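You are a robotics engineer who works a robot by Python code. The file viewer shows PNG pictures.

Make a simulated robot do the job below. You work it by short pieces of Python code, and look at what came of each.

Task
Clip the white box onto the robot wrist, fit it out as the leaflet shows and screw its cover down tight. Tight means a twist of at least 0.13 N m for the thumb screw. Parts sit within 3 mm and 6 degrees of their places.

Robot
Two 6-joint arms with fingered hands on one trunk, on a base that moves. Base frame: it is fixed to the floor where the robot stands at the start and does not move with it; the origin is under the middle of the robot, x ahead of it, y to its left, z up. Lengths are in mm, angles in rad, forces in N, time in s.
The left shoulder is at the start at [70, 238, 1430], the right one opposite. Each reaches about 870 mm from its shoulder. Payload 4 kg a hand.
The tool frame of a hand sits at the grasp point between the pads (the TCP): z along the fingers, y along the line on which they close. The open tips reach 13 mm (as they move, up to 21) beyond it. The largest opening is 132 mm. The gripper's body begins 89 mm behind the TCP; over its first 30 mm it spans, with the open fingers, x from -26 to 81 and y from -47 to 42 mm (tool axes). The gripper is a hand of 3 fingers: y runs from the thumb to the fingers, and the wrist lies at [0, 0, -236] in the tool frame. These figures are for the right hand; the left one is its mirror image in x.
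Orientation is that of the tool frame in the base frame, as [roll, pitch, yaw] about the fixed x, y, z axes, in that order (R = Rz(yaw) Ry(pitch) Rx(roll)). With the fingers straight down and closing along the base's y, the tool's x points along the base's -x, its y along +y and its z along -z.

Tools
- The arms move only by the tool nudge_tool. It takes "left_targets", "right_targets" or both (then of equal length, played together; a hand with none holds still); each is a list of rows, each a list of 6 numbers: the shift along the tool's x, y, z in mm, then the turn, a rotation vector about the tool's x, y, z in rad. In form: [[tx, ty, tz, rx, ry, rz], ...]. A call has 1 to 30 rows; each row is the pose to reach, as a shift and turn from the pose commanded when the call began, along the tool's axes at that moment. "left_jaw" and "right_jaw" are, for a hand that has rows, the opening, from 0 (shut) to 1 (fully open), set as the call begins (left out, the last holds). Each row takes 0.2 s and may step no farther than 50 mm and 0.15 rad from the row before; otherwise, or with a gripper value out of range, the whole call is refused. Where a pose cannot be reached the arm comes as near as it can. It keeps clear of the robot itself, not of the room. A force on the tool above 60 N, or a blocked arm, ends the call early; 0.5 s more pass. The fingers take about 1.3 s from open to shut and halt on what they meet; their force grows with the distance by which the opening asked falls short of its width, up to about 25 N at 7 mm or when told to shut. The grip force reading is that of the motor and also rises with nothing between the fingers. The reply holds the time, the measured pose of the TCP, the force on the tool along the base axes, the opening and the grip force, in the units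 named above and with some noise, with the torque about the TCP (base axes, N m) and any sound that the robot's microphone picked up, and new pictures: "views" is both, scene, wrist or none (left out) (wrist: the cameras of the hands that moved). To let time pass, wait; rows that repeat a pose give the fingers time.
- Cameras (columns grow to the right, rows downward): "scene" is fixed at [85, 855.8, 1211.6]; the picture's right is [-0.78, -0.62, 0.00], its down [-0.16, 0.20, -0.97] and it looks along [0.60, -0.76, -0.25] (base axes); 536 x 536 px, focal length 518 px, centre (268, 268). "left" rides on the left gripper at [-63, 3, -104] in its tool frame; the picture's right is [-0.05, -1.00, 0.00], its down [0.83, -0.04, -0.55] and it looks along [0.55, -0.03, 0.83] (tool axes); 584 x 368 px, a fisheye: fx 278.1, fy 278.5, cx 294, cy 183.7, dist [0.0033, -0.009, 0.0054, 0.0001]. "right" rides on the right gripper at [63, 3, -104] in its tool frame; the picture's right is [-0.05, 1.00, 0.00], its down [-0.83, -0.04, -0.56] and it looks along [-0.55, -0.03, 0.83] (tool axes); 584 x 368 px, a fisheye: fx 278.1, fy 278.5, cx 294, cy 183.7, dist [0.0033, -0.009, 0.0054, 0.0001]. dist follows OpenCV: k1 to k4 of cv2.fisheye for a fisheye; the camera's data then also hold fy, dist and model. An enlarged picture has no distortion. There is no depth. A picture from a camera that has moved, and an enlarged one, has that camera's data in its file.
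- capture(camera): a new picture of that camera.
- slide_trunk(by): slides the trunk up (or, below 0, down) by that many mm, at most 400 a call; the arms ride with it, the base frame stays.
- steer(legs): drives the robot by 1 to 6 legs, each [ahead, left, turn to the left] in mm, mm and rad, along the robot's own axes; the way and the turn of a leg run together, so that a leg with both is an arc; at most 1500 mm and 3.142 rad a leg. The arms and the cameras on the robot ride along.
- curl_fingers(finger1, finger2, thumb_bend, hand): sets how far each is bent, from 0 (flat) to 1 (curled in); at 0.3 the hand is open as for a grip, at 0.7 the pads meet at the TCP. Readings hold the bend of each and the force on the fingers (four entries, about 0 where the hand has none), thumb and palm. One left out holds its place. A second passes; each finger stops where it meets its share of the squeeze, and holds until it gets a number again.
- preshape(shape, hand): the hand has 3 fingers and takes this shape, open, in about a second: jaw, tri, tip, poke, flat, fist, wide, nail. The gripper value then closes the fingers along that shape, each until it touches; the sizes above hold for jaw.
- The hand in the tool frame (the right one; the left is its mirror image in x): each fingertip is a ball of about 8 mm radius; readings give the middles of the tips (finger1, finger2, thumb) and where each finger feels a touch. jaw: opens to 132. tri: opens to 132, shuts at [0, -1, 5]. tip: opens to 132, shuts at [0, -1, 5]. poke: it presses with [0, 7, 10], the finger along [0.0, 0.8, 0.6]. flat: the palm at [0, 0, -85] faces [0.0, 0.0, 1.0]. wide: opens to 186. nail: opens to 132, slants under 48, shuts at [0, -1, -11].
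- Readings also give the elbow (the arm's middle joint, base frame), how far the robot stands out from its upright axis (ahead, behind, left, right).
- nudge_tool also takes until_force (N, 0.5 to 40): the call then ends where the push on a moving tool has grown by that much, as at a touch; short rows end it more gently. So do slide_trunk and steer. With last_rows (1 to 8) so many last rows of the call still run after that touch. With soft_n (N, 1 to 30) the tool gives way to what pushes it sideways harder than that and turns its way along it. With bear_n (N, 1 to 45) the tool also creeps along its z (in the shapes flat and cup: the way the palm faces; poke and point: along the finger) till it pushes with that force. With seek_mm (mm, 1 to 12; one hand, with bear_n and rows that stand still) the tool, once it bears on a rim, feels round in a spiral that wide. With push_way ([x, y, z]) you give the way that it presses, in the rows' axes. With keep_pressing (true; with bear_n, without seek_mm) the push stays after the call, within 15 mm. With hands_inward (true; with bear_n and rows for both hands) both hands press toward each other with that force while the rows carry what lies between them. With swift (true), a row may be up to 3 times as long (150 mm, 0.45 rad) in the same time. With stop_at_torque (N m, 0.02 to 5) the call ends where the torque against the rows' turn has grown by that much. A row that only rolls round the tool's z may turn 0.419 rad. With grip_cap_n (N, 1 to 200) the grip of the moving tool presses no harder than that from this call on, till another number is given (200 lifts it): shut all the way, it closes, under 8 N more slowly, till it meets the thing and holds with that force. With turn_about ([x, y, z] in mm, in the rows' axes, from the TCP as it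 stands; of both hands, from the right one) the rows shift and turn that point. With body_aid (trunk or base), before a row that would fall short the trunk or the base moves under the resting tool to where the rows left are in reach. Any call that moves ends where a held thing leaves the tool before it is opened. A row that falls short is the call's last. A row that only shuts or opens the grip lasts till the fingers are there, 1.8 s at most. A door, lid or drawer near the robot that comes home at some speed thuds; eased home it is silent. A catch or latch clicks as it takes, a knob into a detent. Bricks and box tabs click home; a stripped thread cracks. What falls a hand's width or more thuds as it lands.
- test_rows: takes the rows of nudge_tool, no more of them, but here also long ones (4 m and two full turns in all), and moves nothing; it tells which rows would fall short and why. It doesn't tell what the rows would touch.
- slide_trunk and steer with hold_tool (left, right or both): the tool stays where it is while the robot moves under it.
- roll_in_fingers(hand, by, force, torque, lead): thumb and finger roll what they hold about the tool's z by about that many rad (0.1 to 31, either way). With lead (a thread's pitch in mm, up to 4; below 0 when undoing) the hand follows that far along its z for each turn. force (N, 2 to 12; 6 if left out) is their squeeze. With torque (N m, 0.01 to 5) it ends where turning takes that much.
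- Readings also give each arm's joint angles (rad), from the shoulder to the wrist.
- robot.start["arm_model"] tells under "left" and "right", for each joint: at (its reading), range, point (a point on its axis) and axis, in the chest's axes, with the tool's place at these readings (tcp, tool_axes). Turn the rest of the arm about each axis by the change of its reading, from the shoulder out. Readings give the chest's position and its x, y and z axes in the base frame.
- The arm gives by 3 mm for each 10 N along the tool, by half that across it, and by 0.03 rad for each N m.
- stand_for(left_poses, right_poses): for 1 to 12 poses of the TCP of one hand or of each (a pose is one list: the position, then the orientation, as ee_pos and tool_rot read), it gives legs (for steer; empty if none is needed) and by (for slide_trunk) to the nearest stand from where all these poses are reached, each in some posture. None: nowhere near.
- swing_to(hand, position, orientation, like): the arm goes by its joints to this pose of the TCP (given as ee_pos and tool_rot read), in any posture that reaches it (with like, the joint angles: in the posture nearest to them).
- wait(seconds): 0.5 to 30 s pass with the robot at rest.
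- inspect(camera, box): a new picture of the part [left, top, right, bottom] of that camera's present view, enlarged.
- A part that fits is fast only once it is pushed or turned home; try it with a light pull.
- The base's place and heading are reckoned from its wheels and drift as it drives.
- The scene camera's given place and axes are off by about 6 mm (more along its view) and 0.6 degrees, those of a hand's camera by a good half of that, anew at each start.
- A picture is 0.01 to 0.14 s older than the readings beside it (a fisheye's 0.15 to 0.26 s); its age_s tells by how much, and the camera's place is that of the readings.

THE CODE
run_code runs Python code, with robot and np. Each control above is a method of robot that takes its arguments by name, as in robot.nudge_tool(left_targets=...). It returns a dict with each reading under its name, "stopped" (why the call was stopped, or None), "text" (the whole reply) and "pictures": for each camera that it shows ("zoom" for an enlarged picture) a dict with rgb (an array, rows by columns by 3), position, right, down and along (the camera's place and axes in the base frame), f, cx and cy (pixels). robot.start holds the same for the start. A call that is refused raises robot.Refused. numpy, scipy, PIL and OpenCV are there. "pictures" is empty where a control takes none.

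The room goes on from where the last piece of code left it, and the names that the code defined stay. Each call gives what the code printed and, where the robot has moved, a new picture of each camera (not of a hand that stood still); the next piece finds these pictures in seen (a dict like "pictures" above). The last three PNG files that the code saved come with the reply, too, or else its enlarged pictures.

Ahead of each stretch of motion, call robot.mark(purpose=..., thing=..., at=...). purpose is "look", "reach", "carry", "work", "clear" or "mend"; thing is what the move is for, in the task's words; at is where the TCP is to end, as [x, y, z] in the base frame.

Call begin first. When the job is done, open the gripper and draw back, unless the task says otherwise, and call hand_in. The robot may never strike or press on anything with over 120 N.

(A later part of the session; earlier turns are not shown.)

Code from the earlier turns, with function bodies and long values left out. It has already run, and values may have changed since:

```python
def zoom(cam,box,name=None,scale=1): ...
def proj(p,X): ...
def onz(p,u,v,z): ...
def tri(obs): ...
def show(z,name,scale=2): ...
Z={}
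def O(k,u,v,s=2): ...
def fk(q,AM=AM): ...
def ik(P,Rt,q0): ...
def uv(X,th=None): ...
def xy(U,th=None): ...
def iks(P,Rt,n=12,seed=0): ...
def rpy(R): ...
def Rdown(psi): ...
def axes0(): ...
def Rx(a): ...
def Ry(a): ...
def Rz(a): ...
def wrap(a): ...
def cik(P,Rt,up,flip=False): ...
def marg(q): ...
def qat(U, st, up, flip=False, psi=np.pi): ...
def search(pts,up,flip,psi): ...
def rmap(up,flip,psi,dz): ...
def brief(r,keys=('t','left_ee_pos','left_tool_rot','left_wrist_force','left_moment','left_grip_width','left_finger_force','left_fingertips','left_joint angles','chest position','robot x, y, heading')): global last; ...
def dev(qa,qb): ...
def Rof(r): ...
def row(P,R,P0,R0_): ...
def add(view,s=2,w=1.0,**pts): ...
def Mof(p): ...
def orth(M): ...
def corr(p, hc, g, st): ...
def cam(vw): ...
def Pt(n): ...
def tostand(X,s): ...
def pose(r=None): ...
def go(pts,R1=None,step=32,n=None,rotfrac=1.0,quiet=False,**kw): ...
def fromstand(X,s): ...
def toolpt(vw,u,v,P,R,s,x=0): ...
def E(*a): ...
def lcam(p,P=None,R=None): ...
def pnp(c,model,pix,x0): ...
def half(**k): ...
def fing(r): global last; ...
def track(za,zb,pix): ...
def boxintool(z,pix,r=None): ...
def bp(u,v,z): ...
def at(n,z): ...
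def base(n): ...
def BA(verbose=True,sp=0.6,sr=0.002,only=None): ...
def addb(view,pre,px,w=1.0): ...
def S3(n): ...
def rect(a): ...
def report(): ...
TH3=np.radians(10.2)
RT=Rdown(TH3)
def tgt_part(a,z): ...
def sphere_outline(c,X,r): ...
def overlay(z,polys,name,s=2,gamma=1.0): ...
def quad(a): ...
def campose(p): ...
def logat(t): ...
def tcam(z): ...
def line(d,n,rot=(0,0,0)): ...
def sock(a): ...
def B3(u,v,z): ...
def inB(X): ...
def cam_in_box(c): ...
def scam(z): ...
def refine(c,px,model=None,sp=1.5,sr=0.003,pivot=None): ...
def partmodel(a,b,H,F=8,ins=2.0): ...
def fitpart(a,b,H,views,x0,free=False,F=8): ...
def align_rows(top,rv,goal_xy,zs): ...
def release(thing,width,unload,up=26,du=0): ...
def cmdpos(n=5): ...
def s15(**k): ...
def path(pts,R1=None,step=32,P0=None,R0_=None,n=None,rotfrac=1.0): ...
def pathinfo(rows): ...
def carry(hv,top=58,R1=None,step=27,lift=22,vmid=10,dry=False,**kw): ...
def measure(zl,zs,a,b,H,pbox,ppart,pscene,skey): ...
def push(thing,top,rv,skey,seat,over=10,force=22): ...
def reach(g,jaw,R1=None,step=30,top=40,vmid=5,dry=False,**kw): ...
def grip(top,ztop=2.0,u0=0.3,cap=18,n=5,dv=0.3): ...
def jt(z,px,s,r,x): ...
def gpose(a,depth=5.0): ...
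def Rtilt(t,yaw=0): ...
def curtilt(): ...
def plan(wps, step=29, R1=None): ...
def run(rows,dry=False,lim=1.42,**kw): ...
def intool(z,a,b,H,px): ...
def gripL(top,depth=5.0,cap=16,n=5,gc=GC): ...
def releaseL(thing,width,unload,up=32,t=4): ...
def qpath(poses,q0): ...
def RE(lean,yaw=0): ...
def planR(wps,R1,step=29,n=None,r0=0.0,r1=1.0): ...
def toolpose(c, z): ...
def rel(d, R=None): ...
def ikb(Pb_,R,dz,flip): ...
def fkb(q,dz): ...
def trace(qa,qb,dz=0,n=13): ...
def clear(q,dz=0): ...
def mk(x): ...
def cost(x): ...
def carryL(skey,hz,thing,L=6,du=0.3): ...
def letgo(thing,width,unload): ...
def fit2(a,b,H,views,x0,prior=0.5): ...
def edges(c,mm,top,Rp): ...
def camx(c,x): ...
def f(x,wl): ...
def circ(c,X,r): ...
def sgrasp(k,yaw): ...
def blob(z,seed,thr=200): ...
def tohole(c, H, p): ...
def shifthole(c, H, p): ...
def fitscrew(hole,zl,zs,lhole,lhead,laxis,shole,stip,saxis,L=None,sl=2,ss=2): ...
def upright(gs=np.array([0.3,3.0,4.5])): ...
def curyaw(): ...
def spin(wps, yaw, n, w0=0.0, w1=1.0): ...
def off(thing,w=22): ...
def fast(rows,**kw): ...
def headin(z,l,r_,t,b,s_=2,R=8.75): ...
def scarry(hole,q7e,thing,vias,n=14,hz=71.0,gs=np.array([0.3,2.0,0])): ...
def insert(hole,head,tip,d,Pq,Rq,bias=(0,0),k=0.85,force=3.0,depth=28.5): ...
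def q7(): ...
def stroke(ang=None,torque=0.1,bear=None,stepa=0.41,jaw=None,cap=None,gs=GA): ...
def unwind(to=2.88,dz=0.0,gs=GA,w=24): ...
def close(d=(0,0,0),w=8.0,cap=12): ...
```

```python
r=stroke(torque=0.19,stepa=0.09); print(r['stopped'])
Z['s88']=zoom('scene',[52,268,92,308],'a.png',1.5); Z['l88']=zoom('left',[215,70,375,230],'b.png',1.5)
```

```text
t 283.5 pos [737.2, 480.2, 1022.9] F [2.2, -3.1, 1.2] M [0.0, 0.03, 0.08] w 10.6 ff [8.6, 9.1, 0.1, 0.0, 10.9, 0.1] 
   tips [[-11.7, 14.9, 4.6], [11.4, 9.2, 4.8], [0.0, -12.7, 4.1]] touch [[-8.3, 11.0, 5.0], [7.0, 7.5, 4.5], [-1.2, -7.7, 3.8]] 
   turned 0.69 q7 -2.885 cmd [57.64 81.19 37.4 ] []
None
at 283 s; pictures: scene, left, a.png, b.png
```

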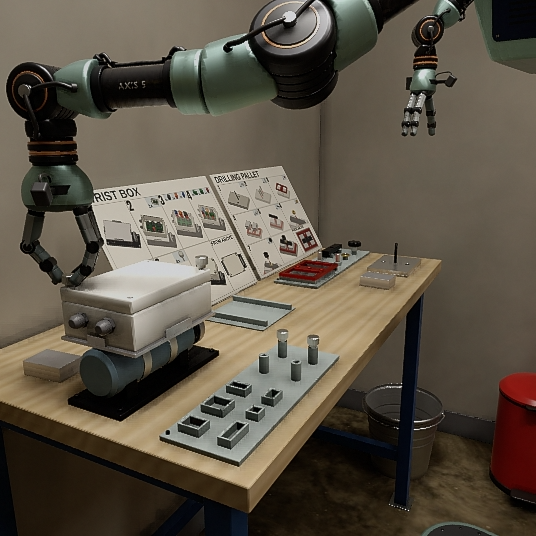

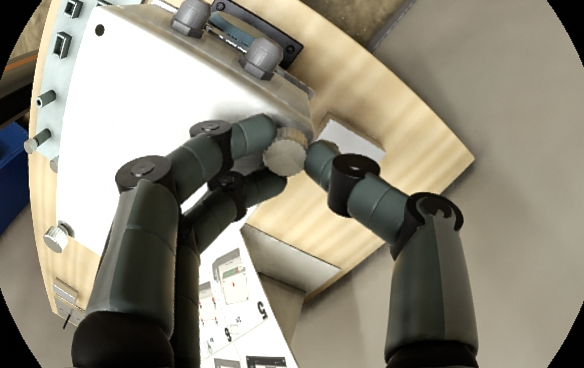

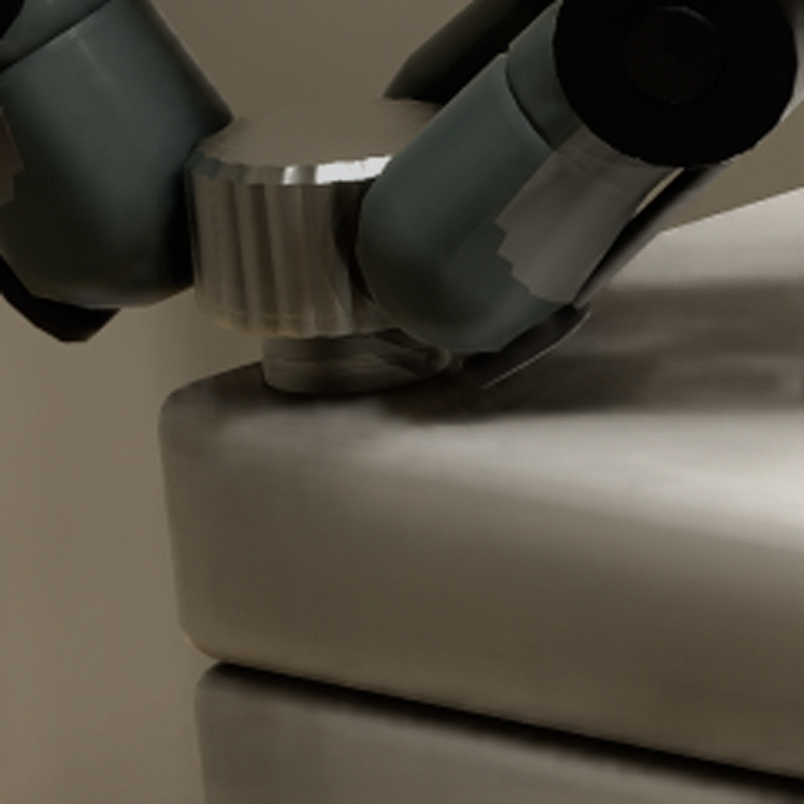

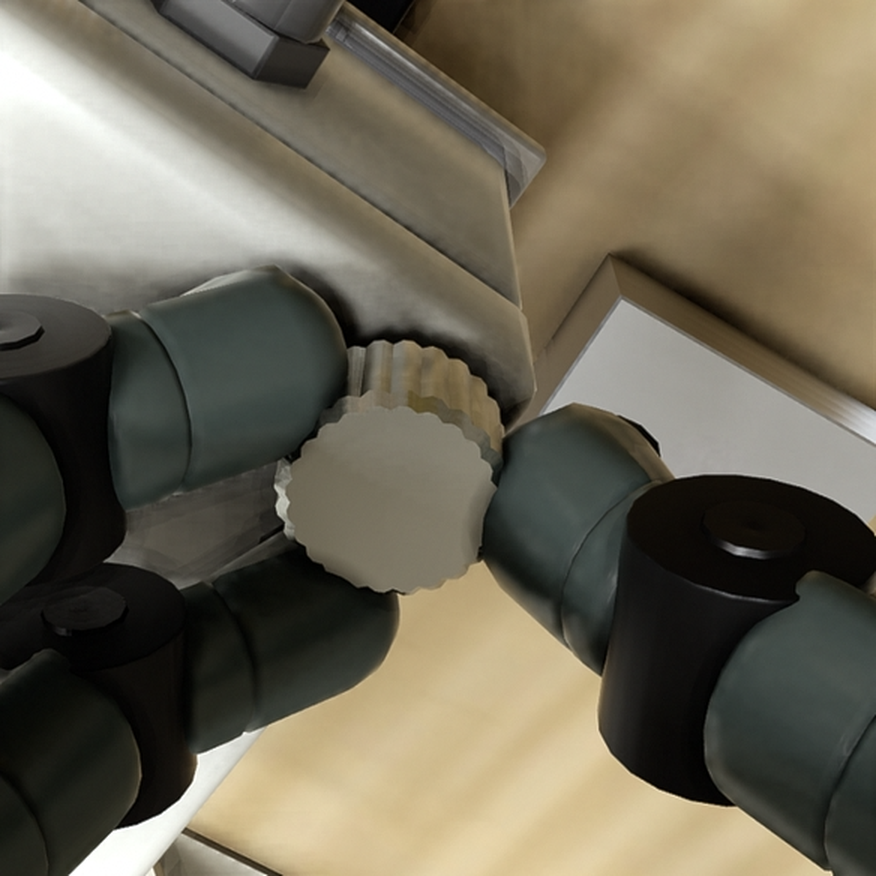

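```python
r=unwind(to=0.0)
Z['l89']=zoom('left',[215,70,375,230],'a.png',2); Z['s89']=zoom('scene',[52,268,92,308],'b.png',1.5)
```

```text
t 284.8 pos [736.8, 482.0, 1023.6] F [1.31, -0.71, 0.19] M [-0.04, -0.03, 0.03] w 24.0 ff [0.1, 0.0, 0.0, 0.0, 0.1, 0.0] 
   tips [[-12.6, 20.2, 6.2], [11.3, 20.3, 5.2], [0.0, -20.1, 4.0]] touch None 
t 287.0 pos [731.6, 479.5, 1025.1] F [0.1, -0.7, 0.1] M [0.0, -0.04, 0.0] w 24.0 ff [0.1, 0.0, 0.0, 0.1, 0.0, 0.0] 
   tips [[-12.6, 20.2, 6.2], [11.3, 20.3, 5.2], [0.0, -20.1, 4.0]] touch None 
   q7 0.024 cmd [52.2  79.48 37.37]
at 287 s; pictures: scene, left, a.png, b.png
```

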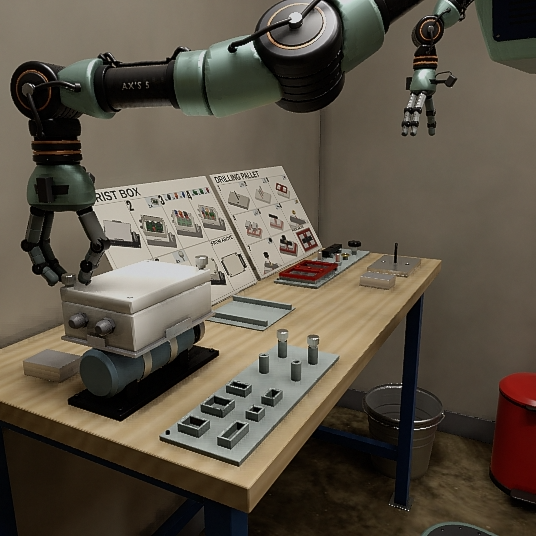

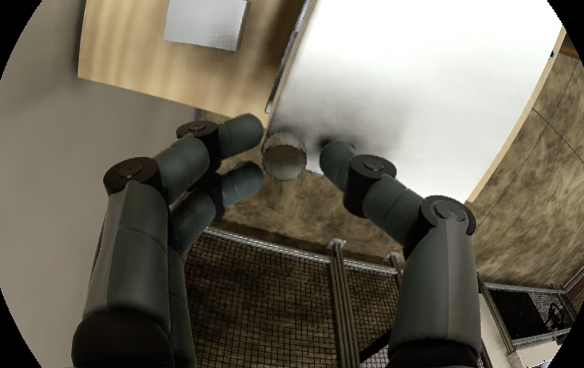

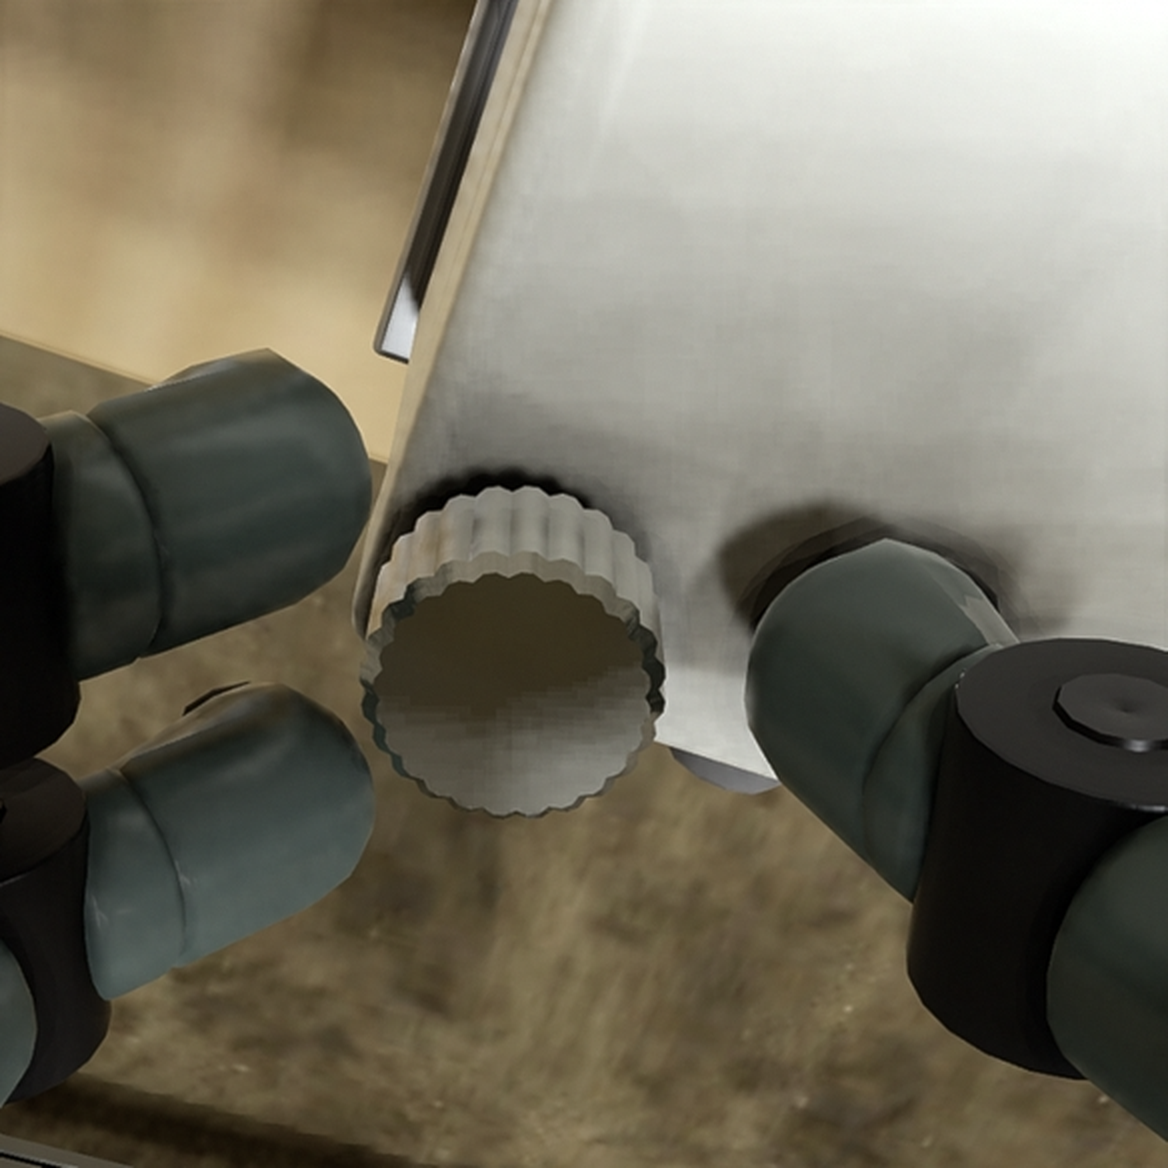

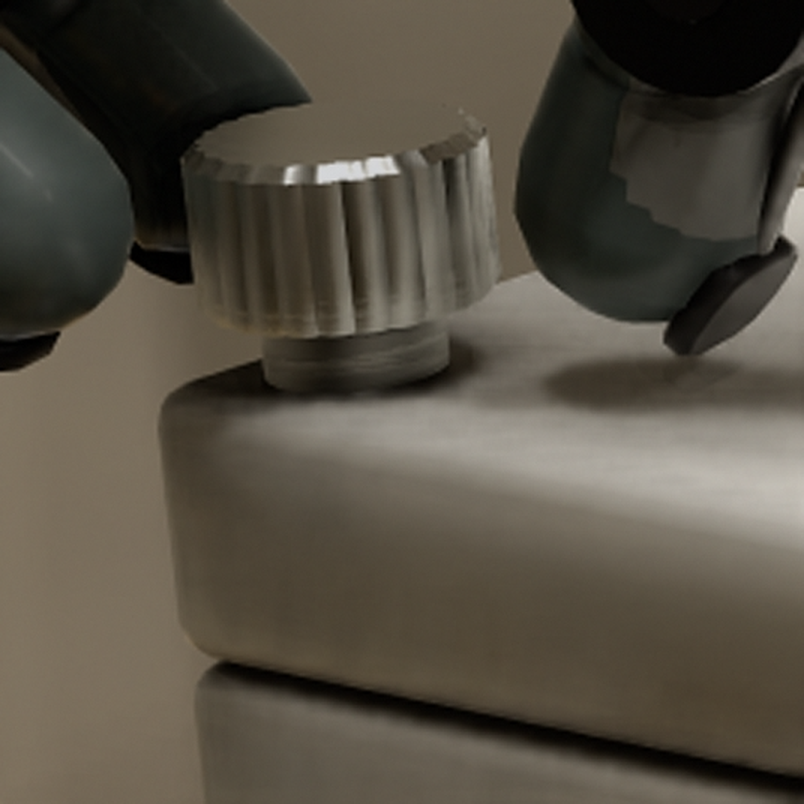

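```python
print(headin(Z['l89'],374,652,573,812))
r=close((0.2,0.8,0.4),w=0.0,cap=22)
r=stroke(ang=1.5,torque=0.19,stepa=0.125); print(r['stopped'])
Z['s90']=zoom('scene',[52,268,92,308],'b.png',1.5); Z['l90']=zoom('left',[215,70,375,230],'a.png',1.5)
```

```text
(array([-0.87,  3.6 ,  0.73]), array([ 0.9, -0.9, -1. ,  1.1]))
t 288.2 pos [731.5, 479.3, 1022.9] F [0.01, -0.01, 0.03] M [0.02, -0.02, -0.01] w 10.7 ff [7.3, 6.7, 0.1, 0.1, 14.2, 0.1] 
   tips [[-12.2, 12.1, 5.0], [11.8, 12.5, 4.5], [-0.2, -13.7, 4.0]] touch [[-6.8, 9.4, 5.1], [7.8, 8.9, 4.9], [-0.4, -6.7, 4.1]] 
t 289.7 pos [732.1, 480.4, 1022.2] F [-3.0, -0.5, 0.7] M [-0.05, -0.01, 0.08] w 10.1 ff [12.1, 12.9, 0.1, 0.0, 20.5, 0.0] 
   tips [[-12.0, 13.4, 5.7], [12.3, 10.9, 4.3], [-0.2, -13.4, 2.9]] touch [[-7.9, 9.2, 4.9], [7.2, 8.3, 4.5], [-1.5, -6.7, 4.1]] stopped in row 4 (left hand): the torque grew by the amount asked; the commanded pose is now the measured one
   turned 0.42 q7 -0.393 cmd [52.91 81.43 36.97] []
stopped in row 4 (left hand): the torque grew by the amount asked; the commanded pose is now the measured one
at 290 s; pictures: scene, left, b.png, a.png
```

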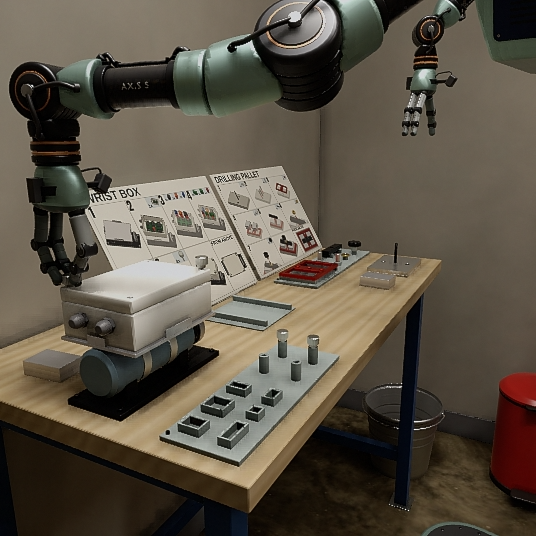

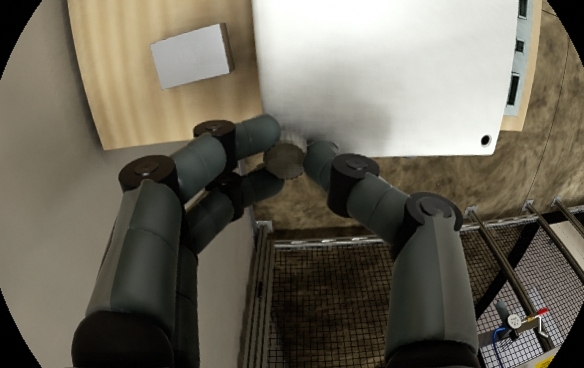

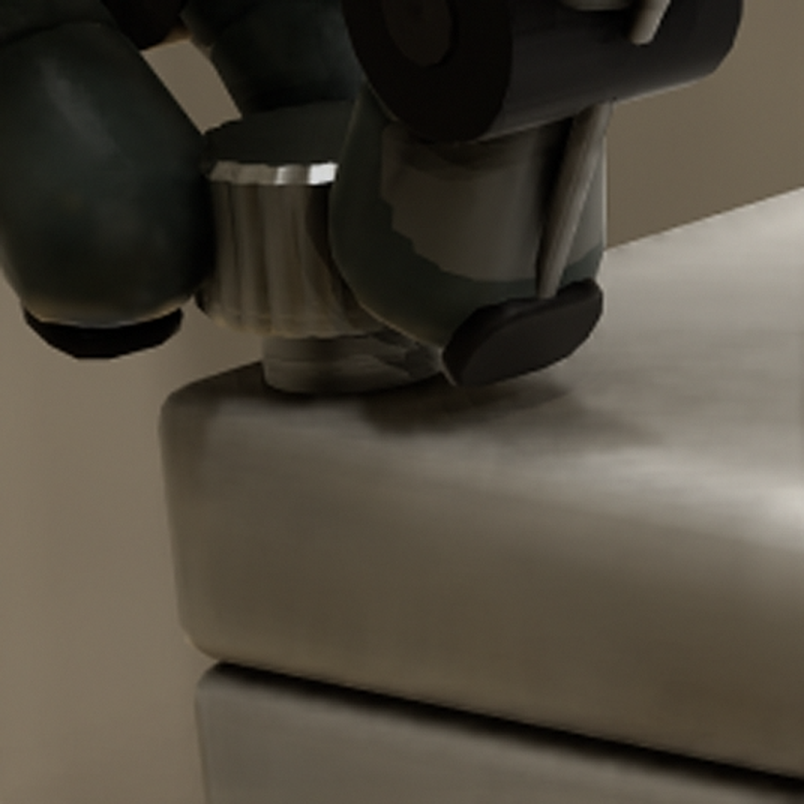

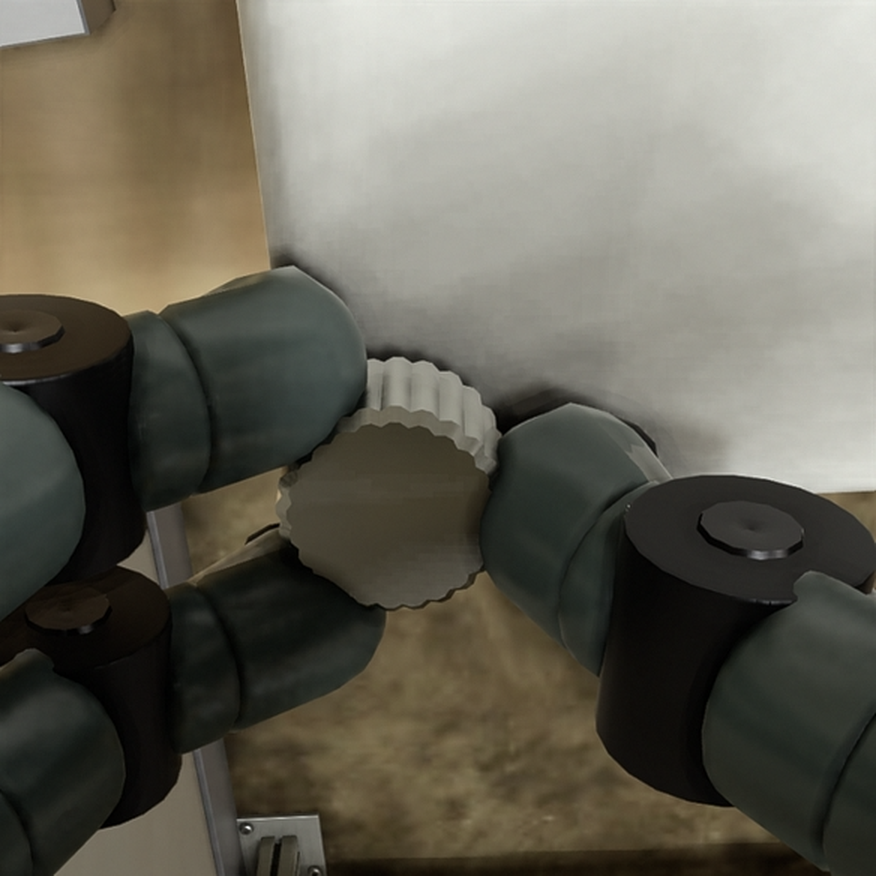

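```python
r=off('thumb screw 2',25)
def yawfor(P,q): return np.degrees(q-ikb(P,RT,0,True)[6])
AX=np.array([-55.7,-79.7,40.2]); y1=yawfor(AX,2.84); gb=AX-[0,0,5.5]-Rz(-TH3)@Rtilt(0,y1)@np.array([0,2.6,4.6]); a=inB(cmdpos()); print(y1,gb,curyaw())
rows=spin([(a[0]-1,a[1]-1,a[2]+20),(0,0,66),(gb[0]+2,gb[1]+3,gb[2]+22),tuple(gb)],y1,12,w0=1/12,w1=10/12)
t_=robot.test_rows(left_targets=rows)['text']; print(t_[:150]); pathinfo(rows)
if max(r['left_finger forces'])<0.6 and t_.startswith('every'):
    robot.mark(purpose='reach',thing='thumb screw 1',at=[float(a) for a in B3(*gb)])
    r=robot.nudge_tool(left_targets=rows+[rows[-1]],swift=True); fing(r); print(r['left_tool_rot'],q7(),inB(pose()[0]),inB(cmdpos()))
    Z['l91']=zoom('left',[215,70,375,230],'a.png',2); Z['s91']=zoom('scene',[185,250,220,285],'b.png',1.5); Z['s92']=zoom('scene',[52,268,92,308],'c.png',1.5)
```

```text
t 290.9 pos [732.9, 480.3, 1022.9] F [0.5, -0.8, 0.4] M [0.02, -0.02, -0.02] w 25.1 ff [0.1, 0.0, 0.0, 0.0, 0.0, 0.0] 
   tips [[-11.8, 20.4, 4.5], [11.5, 20.5, 4.8], [-0.3, -22.3, 4.6]] touch None 
145.55177895186677 [-53.56 -81.17  39.3 ] -6.2917717334027365
every row is in reach
left fingertips at the last pose, as now bent (base frame): [[641.0, 321.0, 1021.0], [632.0, 299.0, 1021.0], [675.0, 293.0, 1022
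[[ 53.  51.  45.  32.  16.   0. -15. -31. -44. -51. -53. -53.]
 [ 81.  79.  69.  50.  25.   0. -23. -48. -67. -77. -80. -81.]
 [ 52.  59.  62.  64.  66.  66.  66.  65.  64.  62.  54.  40.]] 
q2 [0.75 0.76 0.78 0.79 0.81 0.81 0.81 0.8  0.78 0.77 0.75 0.71]
t 293.8 pos [655.3, 301.4, 1026.3] F [-0.1, -0.7, 0.2] M [-0.02, -0.02, 0.02] w 24.5 ff [0.0, 0.1, 0.0, 0.0, 0.0, 0.0] 
   tips [[-12.1, 20.3, 6.4], [11.5, 20.5, 4.8], [-0.3, -22.3, 4.6]] touch None 
[-3.133, -0.001, -1.994] 2.854 [-54.22 -81.43  40.1 ] [-54.62 -81.12  39.99]
at 294 s; pictures: scene, left, a.png, b.png, c.png
```

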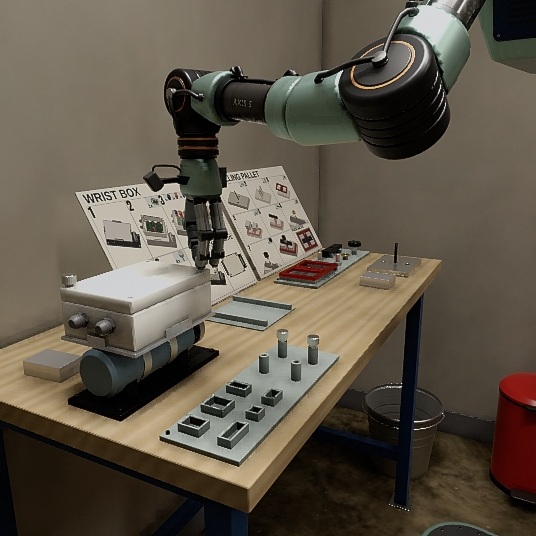

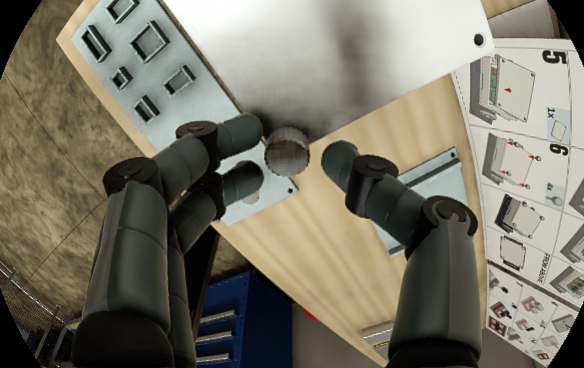

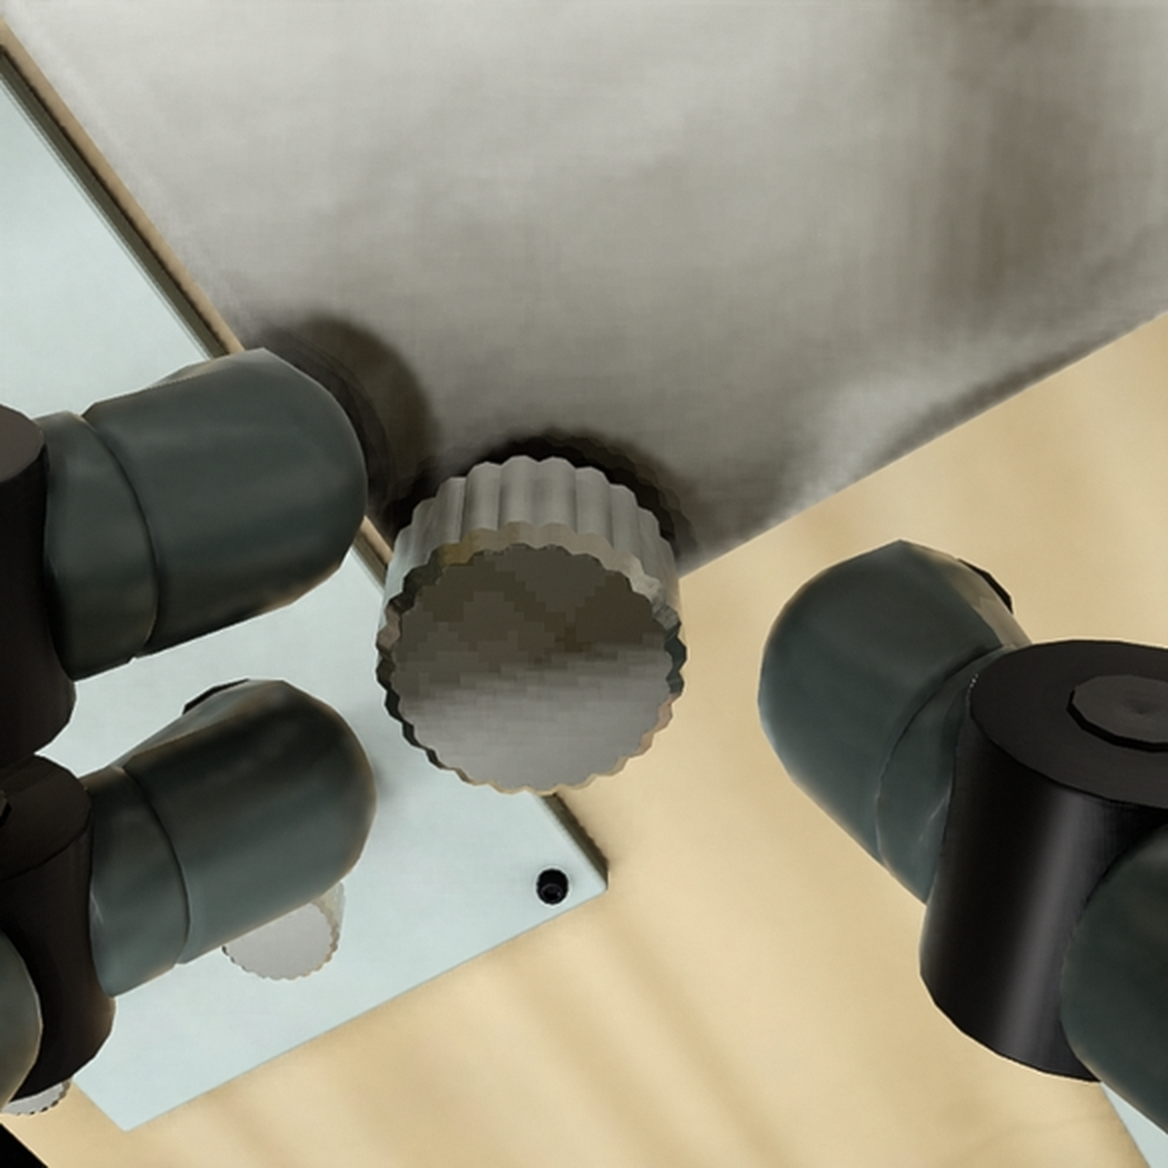

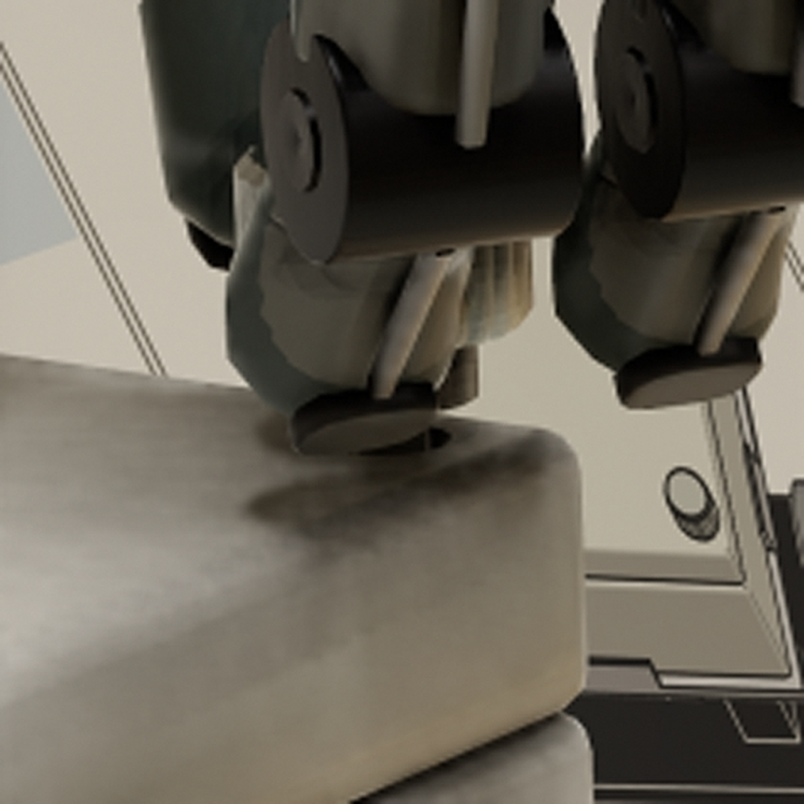

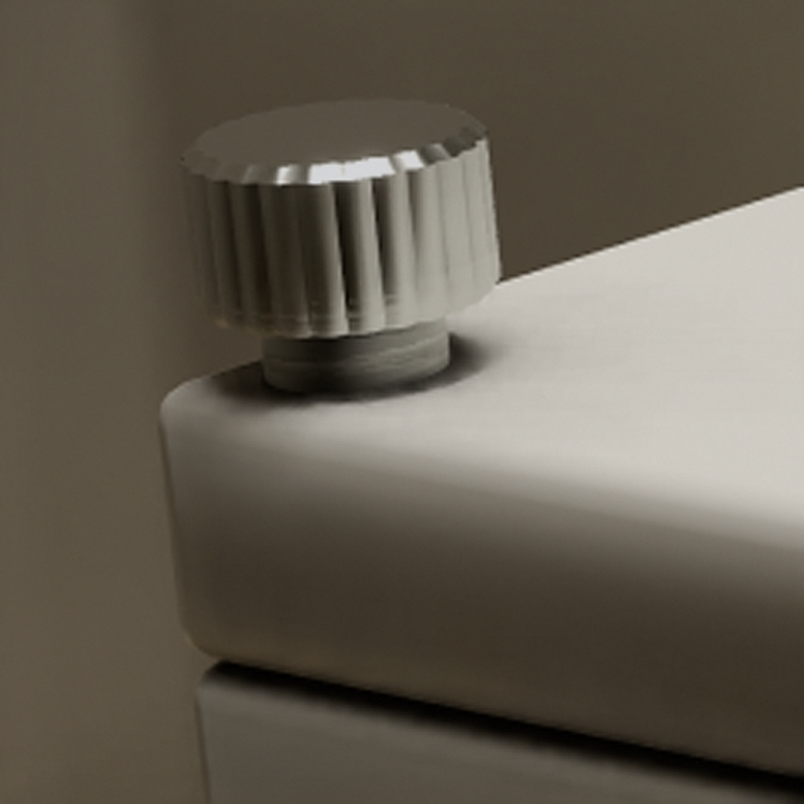

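```python
print(headin(Z['l91'],390,674,544,786))
robot.mark(purpose='work',thing='thumb screw 1',at=[float(a) for a in pose()[0]])
def fix(r,k=0.3):  # sideways force left after a stroke -> shift that relieves it
    F=np.array(r['left_wrist_force']); F[2]=0; return F*k
r=robot.nudge_tool(left_targets=[[-1.6,0,0.6,0,0,0]]*3,left_jaw=8/132,grip_cap_n=12); fing(r)
r=stroke(torque=0.1)
if not r['stopped']:
    r=unwind(); Z['l93']=zoom('left',[215,70,375,230],'a.png',2); Z['s93']=zoom('scene',[185,250,220,285],'b.png',1.5)
```

```text
(array([-3.12,  2.47,  0.3 ]), array([ 2. , -2.1, -2.2,  2.4]))
t 294.8 pos [654.9, 302.9, 1025.8] F [-0.04, 0.14, -0.09] M [-0.01, 0.0, 0.0] w 13.5 ff [2.2, 1.8, 0.0, 0.1, 4.0, 0.0] 
   tips [[-12.2, 12.6, 4.8], [11.5, 13.1, 3.8], [-0.3, -14.8, 3.7]] touch [[-6.9, 9.4, 5.2], [6.8, 8.3, 4.9], [-0.2, -7.8, 4.3]] 
t 298.1 pos [655.9, 302.9, 1024.6] F [0.2, -2.8, 0.2] M [0.01, 0.02, 0.02] w 12.2 ff [5.5, 5.7, 0.1, 0.0, 10.2, 0.0] 
   tips [[-12.2, 12.6, 4.8], [12.3, 12.0, 4.6], [0.2, -13.8, 2.8]] touch [[-7.8, 7.9, 4.8], [7.3, 7.8, 4.5], [-0.4, -8.7, 3.1]] 
   turned 5.75 q7 -2.896 cmd [-52.94 -78.37  38.87] []
t 299.4 pos [655.2, 304.0, 1026.0] F [0.68, -1.0, -0.97] M [0.01, -0.02, -0.01] w 23.9 ff [0.1, 0.0, 0.0, 0.0, 0.0, 0.0] 
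   tips [[-12.8, 19.5, 5.0], [12.0, 19.3, 6.3], [0.7, -21.0, 4.0]] touch None 
t 302.9 pos [656.0, 301.3, 1024.7] F [-0.1, -0.2, -0.6] M [0.02, -0.01, -0.03] w 24.0 ff [0.0, 0.0, 0.1, 0.0, 0.0, 0.0] 
   tips [[-12.8, 19.5, 5.0], [12.2, 20.5, 5.2], [0.7, -21.0, 4.0]] touch None 
   q7 2.892 cmd [-53.21 -79.55  39.11]
at 303 s; pictures: scene, a.png, b.png
```

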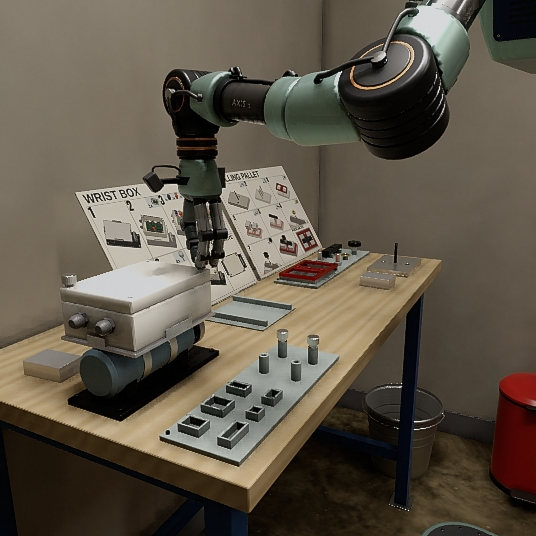

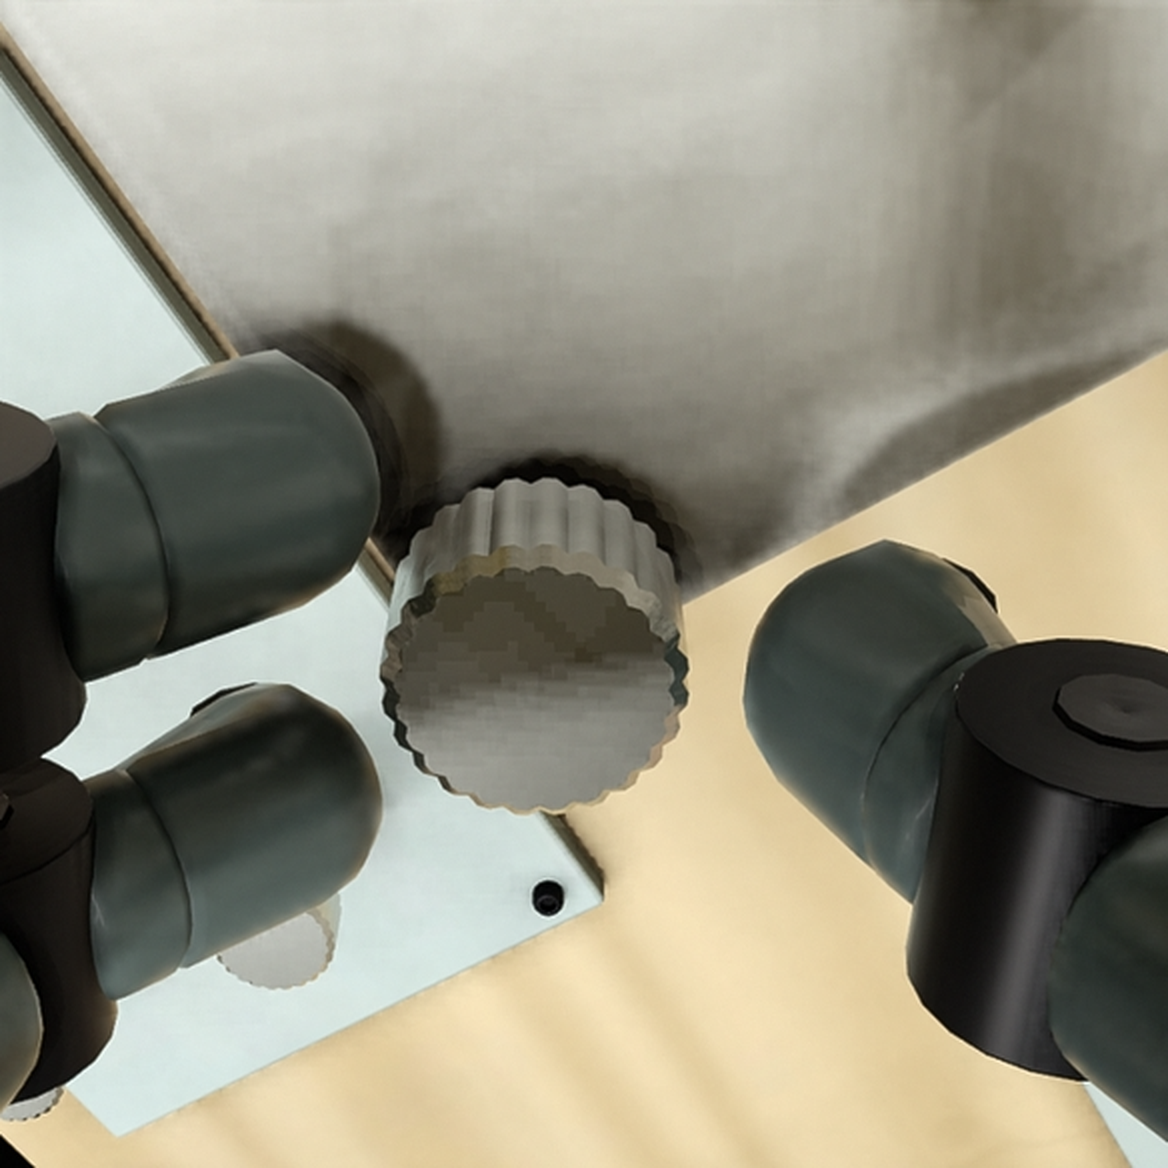

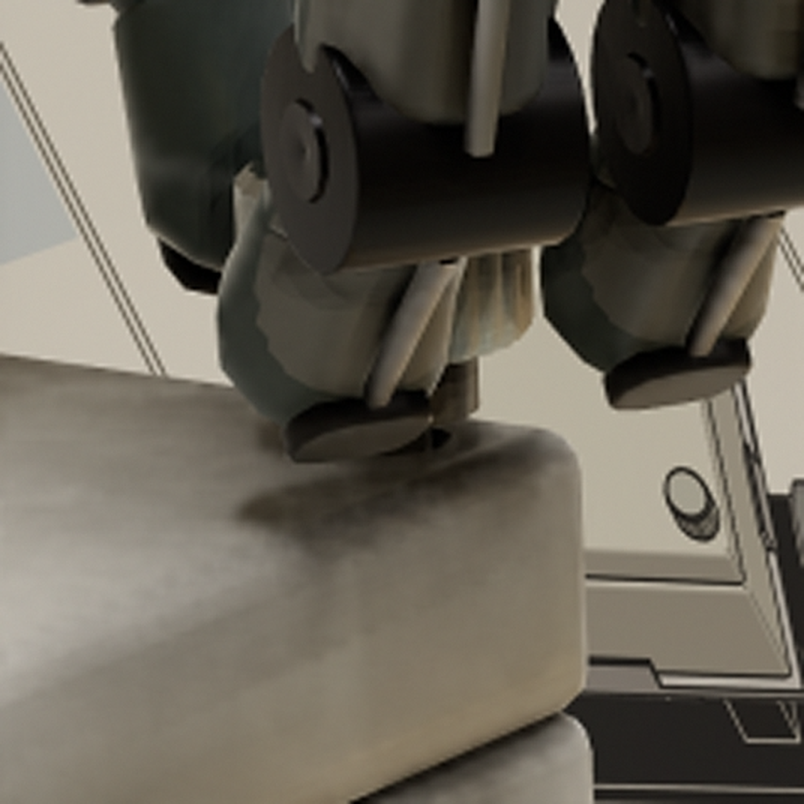

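```python
for d_ in ((-0.6,-0.2,0.5),(0,0,0.5)):
    r=close(d_); r=stroke(torque=0.1)
    if r['stopped']: break
    Z['s94']=zoom('scene',[185,250,220,285],'b.png',1.5)
    r=unwind(to=2.88 if d_[0] else 2.0)
Z['l94']=zoom('left',[215,70,375,230],'a.png',2); Z['s95']=zoom('scene',[185,250,220,285],'c.png',1.5)
```

```text
t 304.2 pos [656.5, 301.2, 1024.2] F [0.89, -0.77, -0.11] M [0.03, 0.0, -0.02] w 13.6 ff [4.2, 2.7, 0.1, 0.0, 8.7, 0.0] 
   tips [[-12.4, 12.9, 5.2], [12.5, 13.4, 3.4], [-0.2, -13.6, 2.9]] touch [[-8.7, 8.7, 4.9], [6.3, 7.9, 3.9], [-1.0, -8.6, 3.3]] 
t 307.8 pos [655.7, 304.3, 1025.1] F [0.0, -2.2, 0.7] M [0.0, 0.01, 0.05] w 10.9 ff [5.6, 5.5, 0.0, 0.0, 8.2, 0.0] 
   tips [[-12.1, 13.7, 5.1], [12.4, 12.8, 4.2], [0.5, -13.0, 3.9]] touch [[-8.2, 9.8, 4.7], [7.5, 8.6, 4.4], [-0.5, -7.0, 4.4]] 
   turned 5.78 q7 -2.892 cmd [-52.5  -77.7   38.42] []
t 308.9 pos [658.4, 303.6, 1026.2] F [-0.41, -1.35, -1.03] M [-0.03, -0.01, 0.02] w 23.5 ff [0.1, 0.1, 0.1, 0.0, 0.0, 0.0] 
   tips [[-11.8, 20.0, 6.5], [11.8, 21.4, 4.6], [0.2, -21.4, 3.8]] touch None 
t 312.4 pos [655.8, 302.4, 1025.7] F [0.1, 0.2, 1.1] M [0.01, -0.02, 0.01] w 23.6 ff [0.1, 0.0, 0.0, 0.1, 0.0, 0.0] 
   tips [[-11.8, 20.0, 6.5], [11.8, 21.4, 4.6], [0.2, -21.4, 3.8]] touch None 
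   q7 2.889 cmd [-52.79 -79.05  38.56]
t 313.9 pos [656.1, 304.3, 1025.9] F [1.02, -0.17, 0.15] M [-0.02, 0.04, 0.02] w 12.9 ff [4.7, 4.5, 0.1, 0.0, 10.8, 0.0] 
   tips [[-12.5, 12.0, 5.5], [11.8, 13.9, 2.9], [0.1, -14.1, 4.6]] touch [[-7.4, 8.2, 5.7], [7.4, 10.6, 4.3], [0.0, -8.4, 3.9]] 
t 317.7 pos [656.9, 304.2, 1023.7] F [-1.0, -1.6, 0.1] M [0.0, 0.01, 0.02] w 12.5 ff [6.0, 6.2, 0.1, 0.1, 9.9, 0.1] 
   tips [[-12.5, 12.0, 5.5], [11.8, 13.9, 2.9], [1.0, -12.2, 2.8]] touch [[-6.3, 8.9, 5.3], [6.6, 10.7, 3.8], [-0.5, -7.0, 3.1]] 
   turned 5.76 q7 -2.878 cmd [-52.09 -77.88  37.85] []
t 319.6 pos [656.8, 305.5, 1023.5] F [0.06, -0.14, -0.86] M [0.05, -0.02, -0.01] w 24.5 ff [0.1, 0.0, 0.0, 0.1, 0.0, 0.0] 
   tips [[-11.8, 20.2, 5.9], [11.7, 19.9, 5.3], [0.2, -20.9, 4.1]] touch None 
t 322.5 pos [654.8, 302.2, 1022.9] F [1.0, 0.0, -0.5] M [0.01, 0.01, 0.04] w 24.5 ff [0.0, 0.0, 0.0, 0.1, 0.0, 0.1] 
   tips [[-11.8, 20.2, 5.9], [11.7, 19.9, 5.3], [0.2, -20.9, 4.1]] touch None 
   q7 2.012 cmd [-54.52 -80.21  38.48]
at 322 s; pictures: scene, left, b.png, a.png, c.png
```

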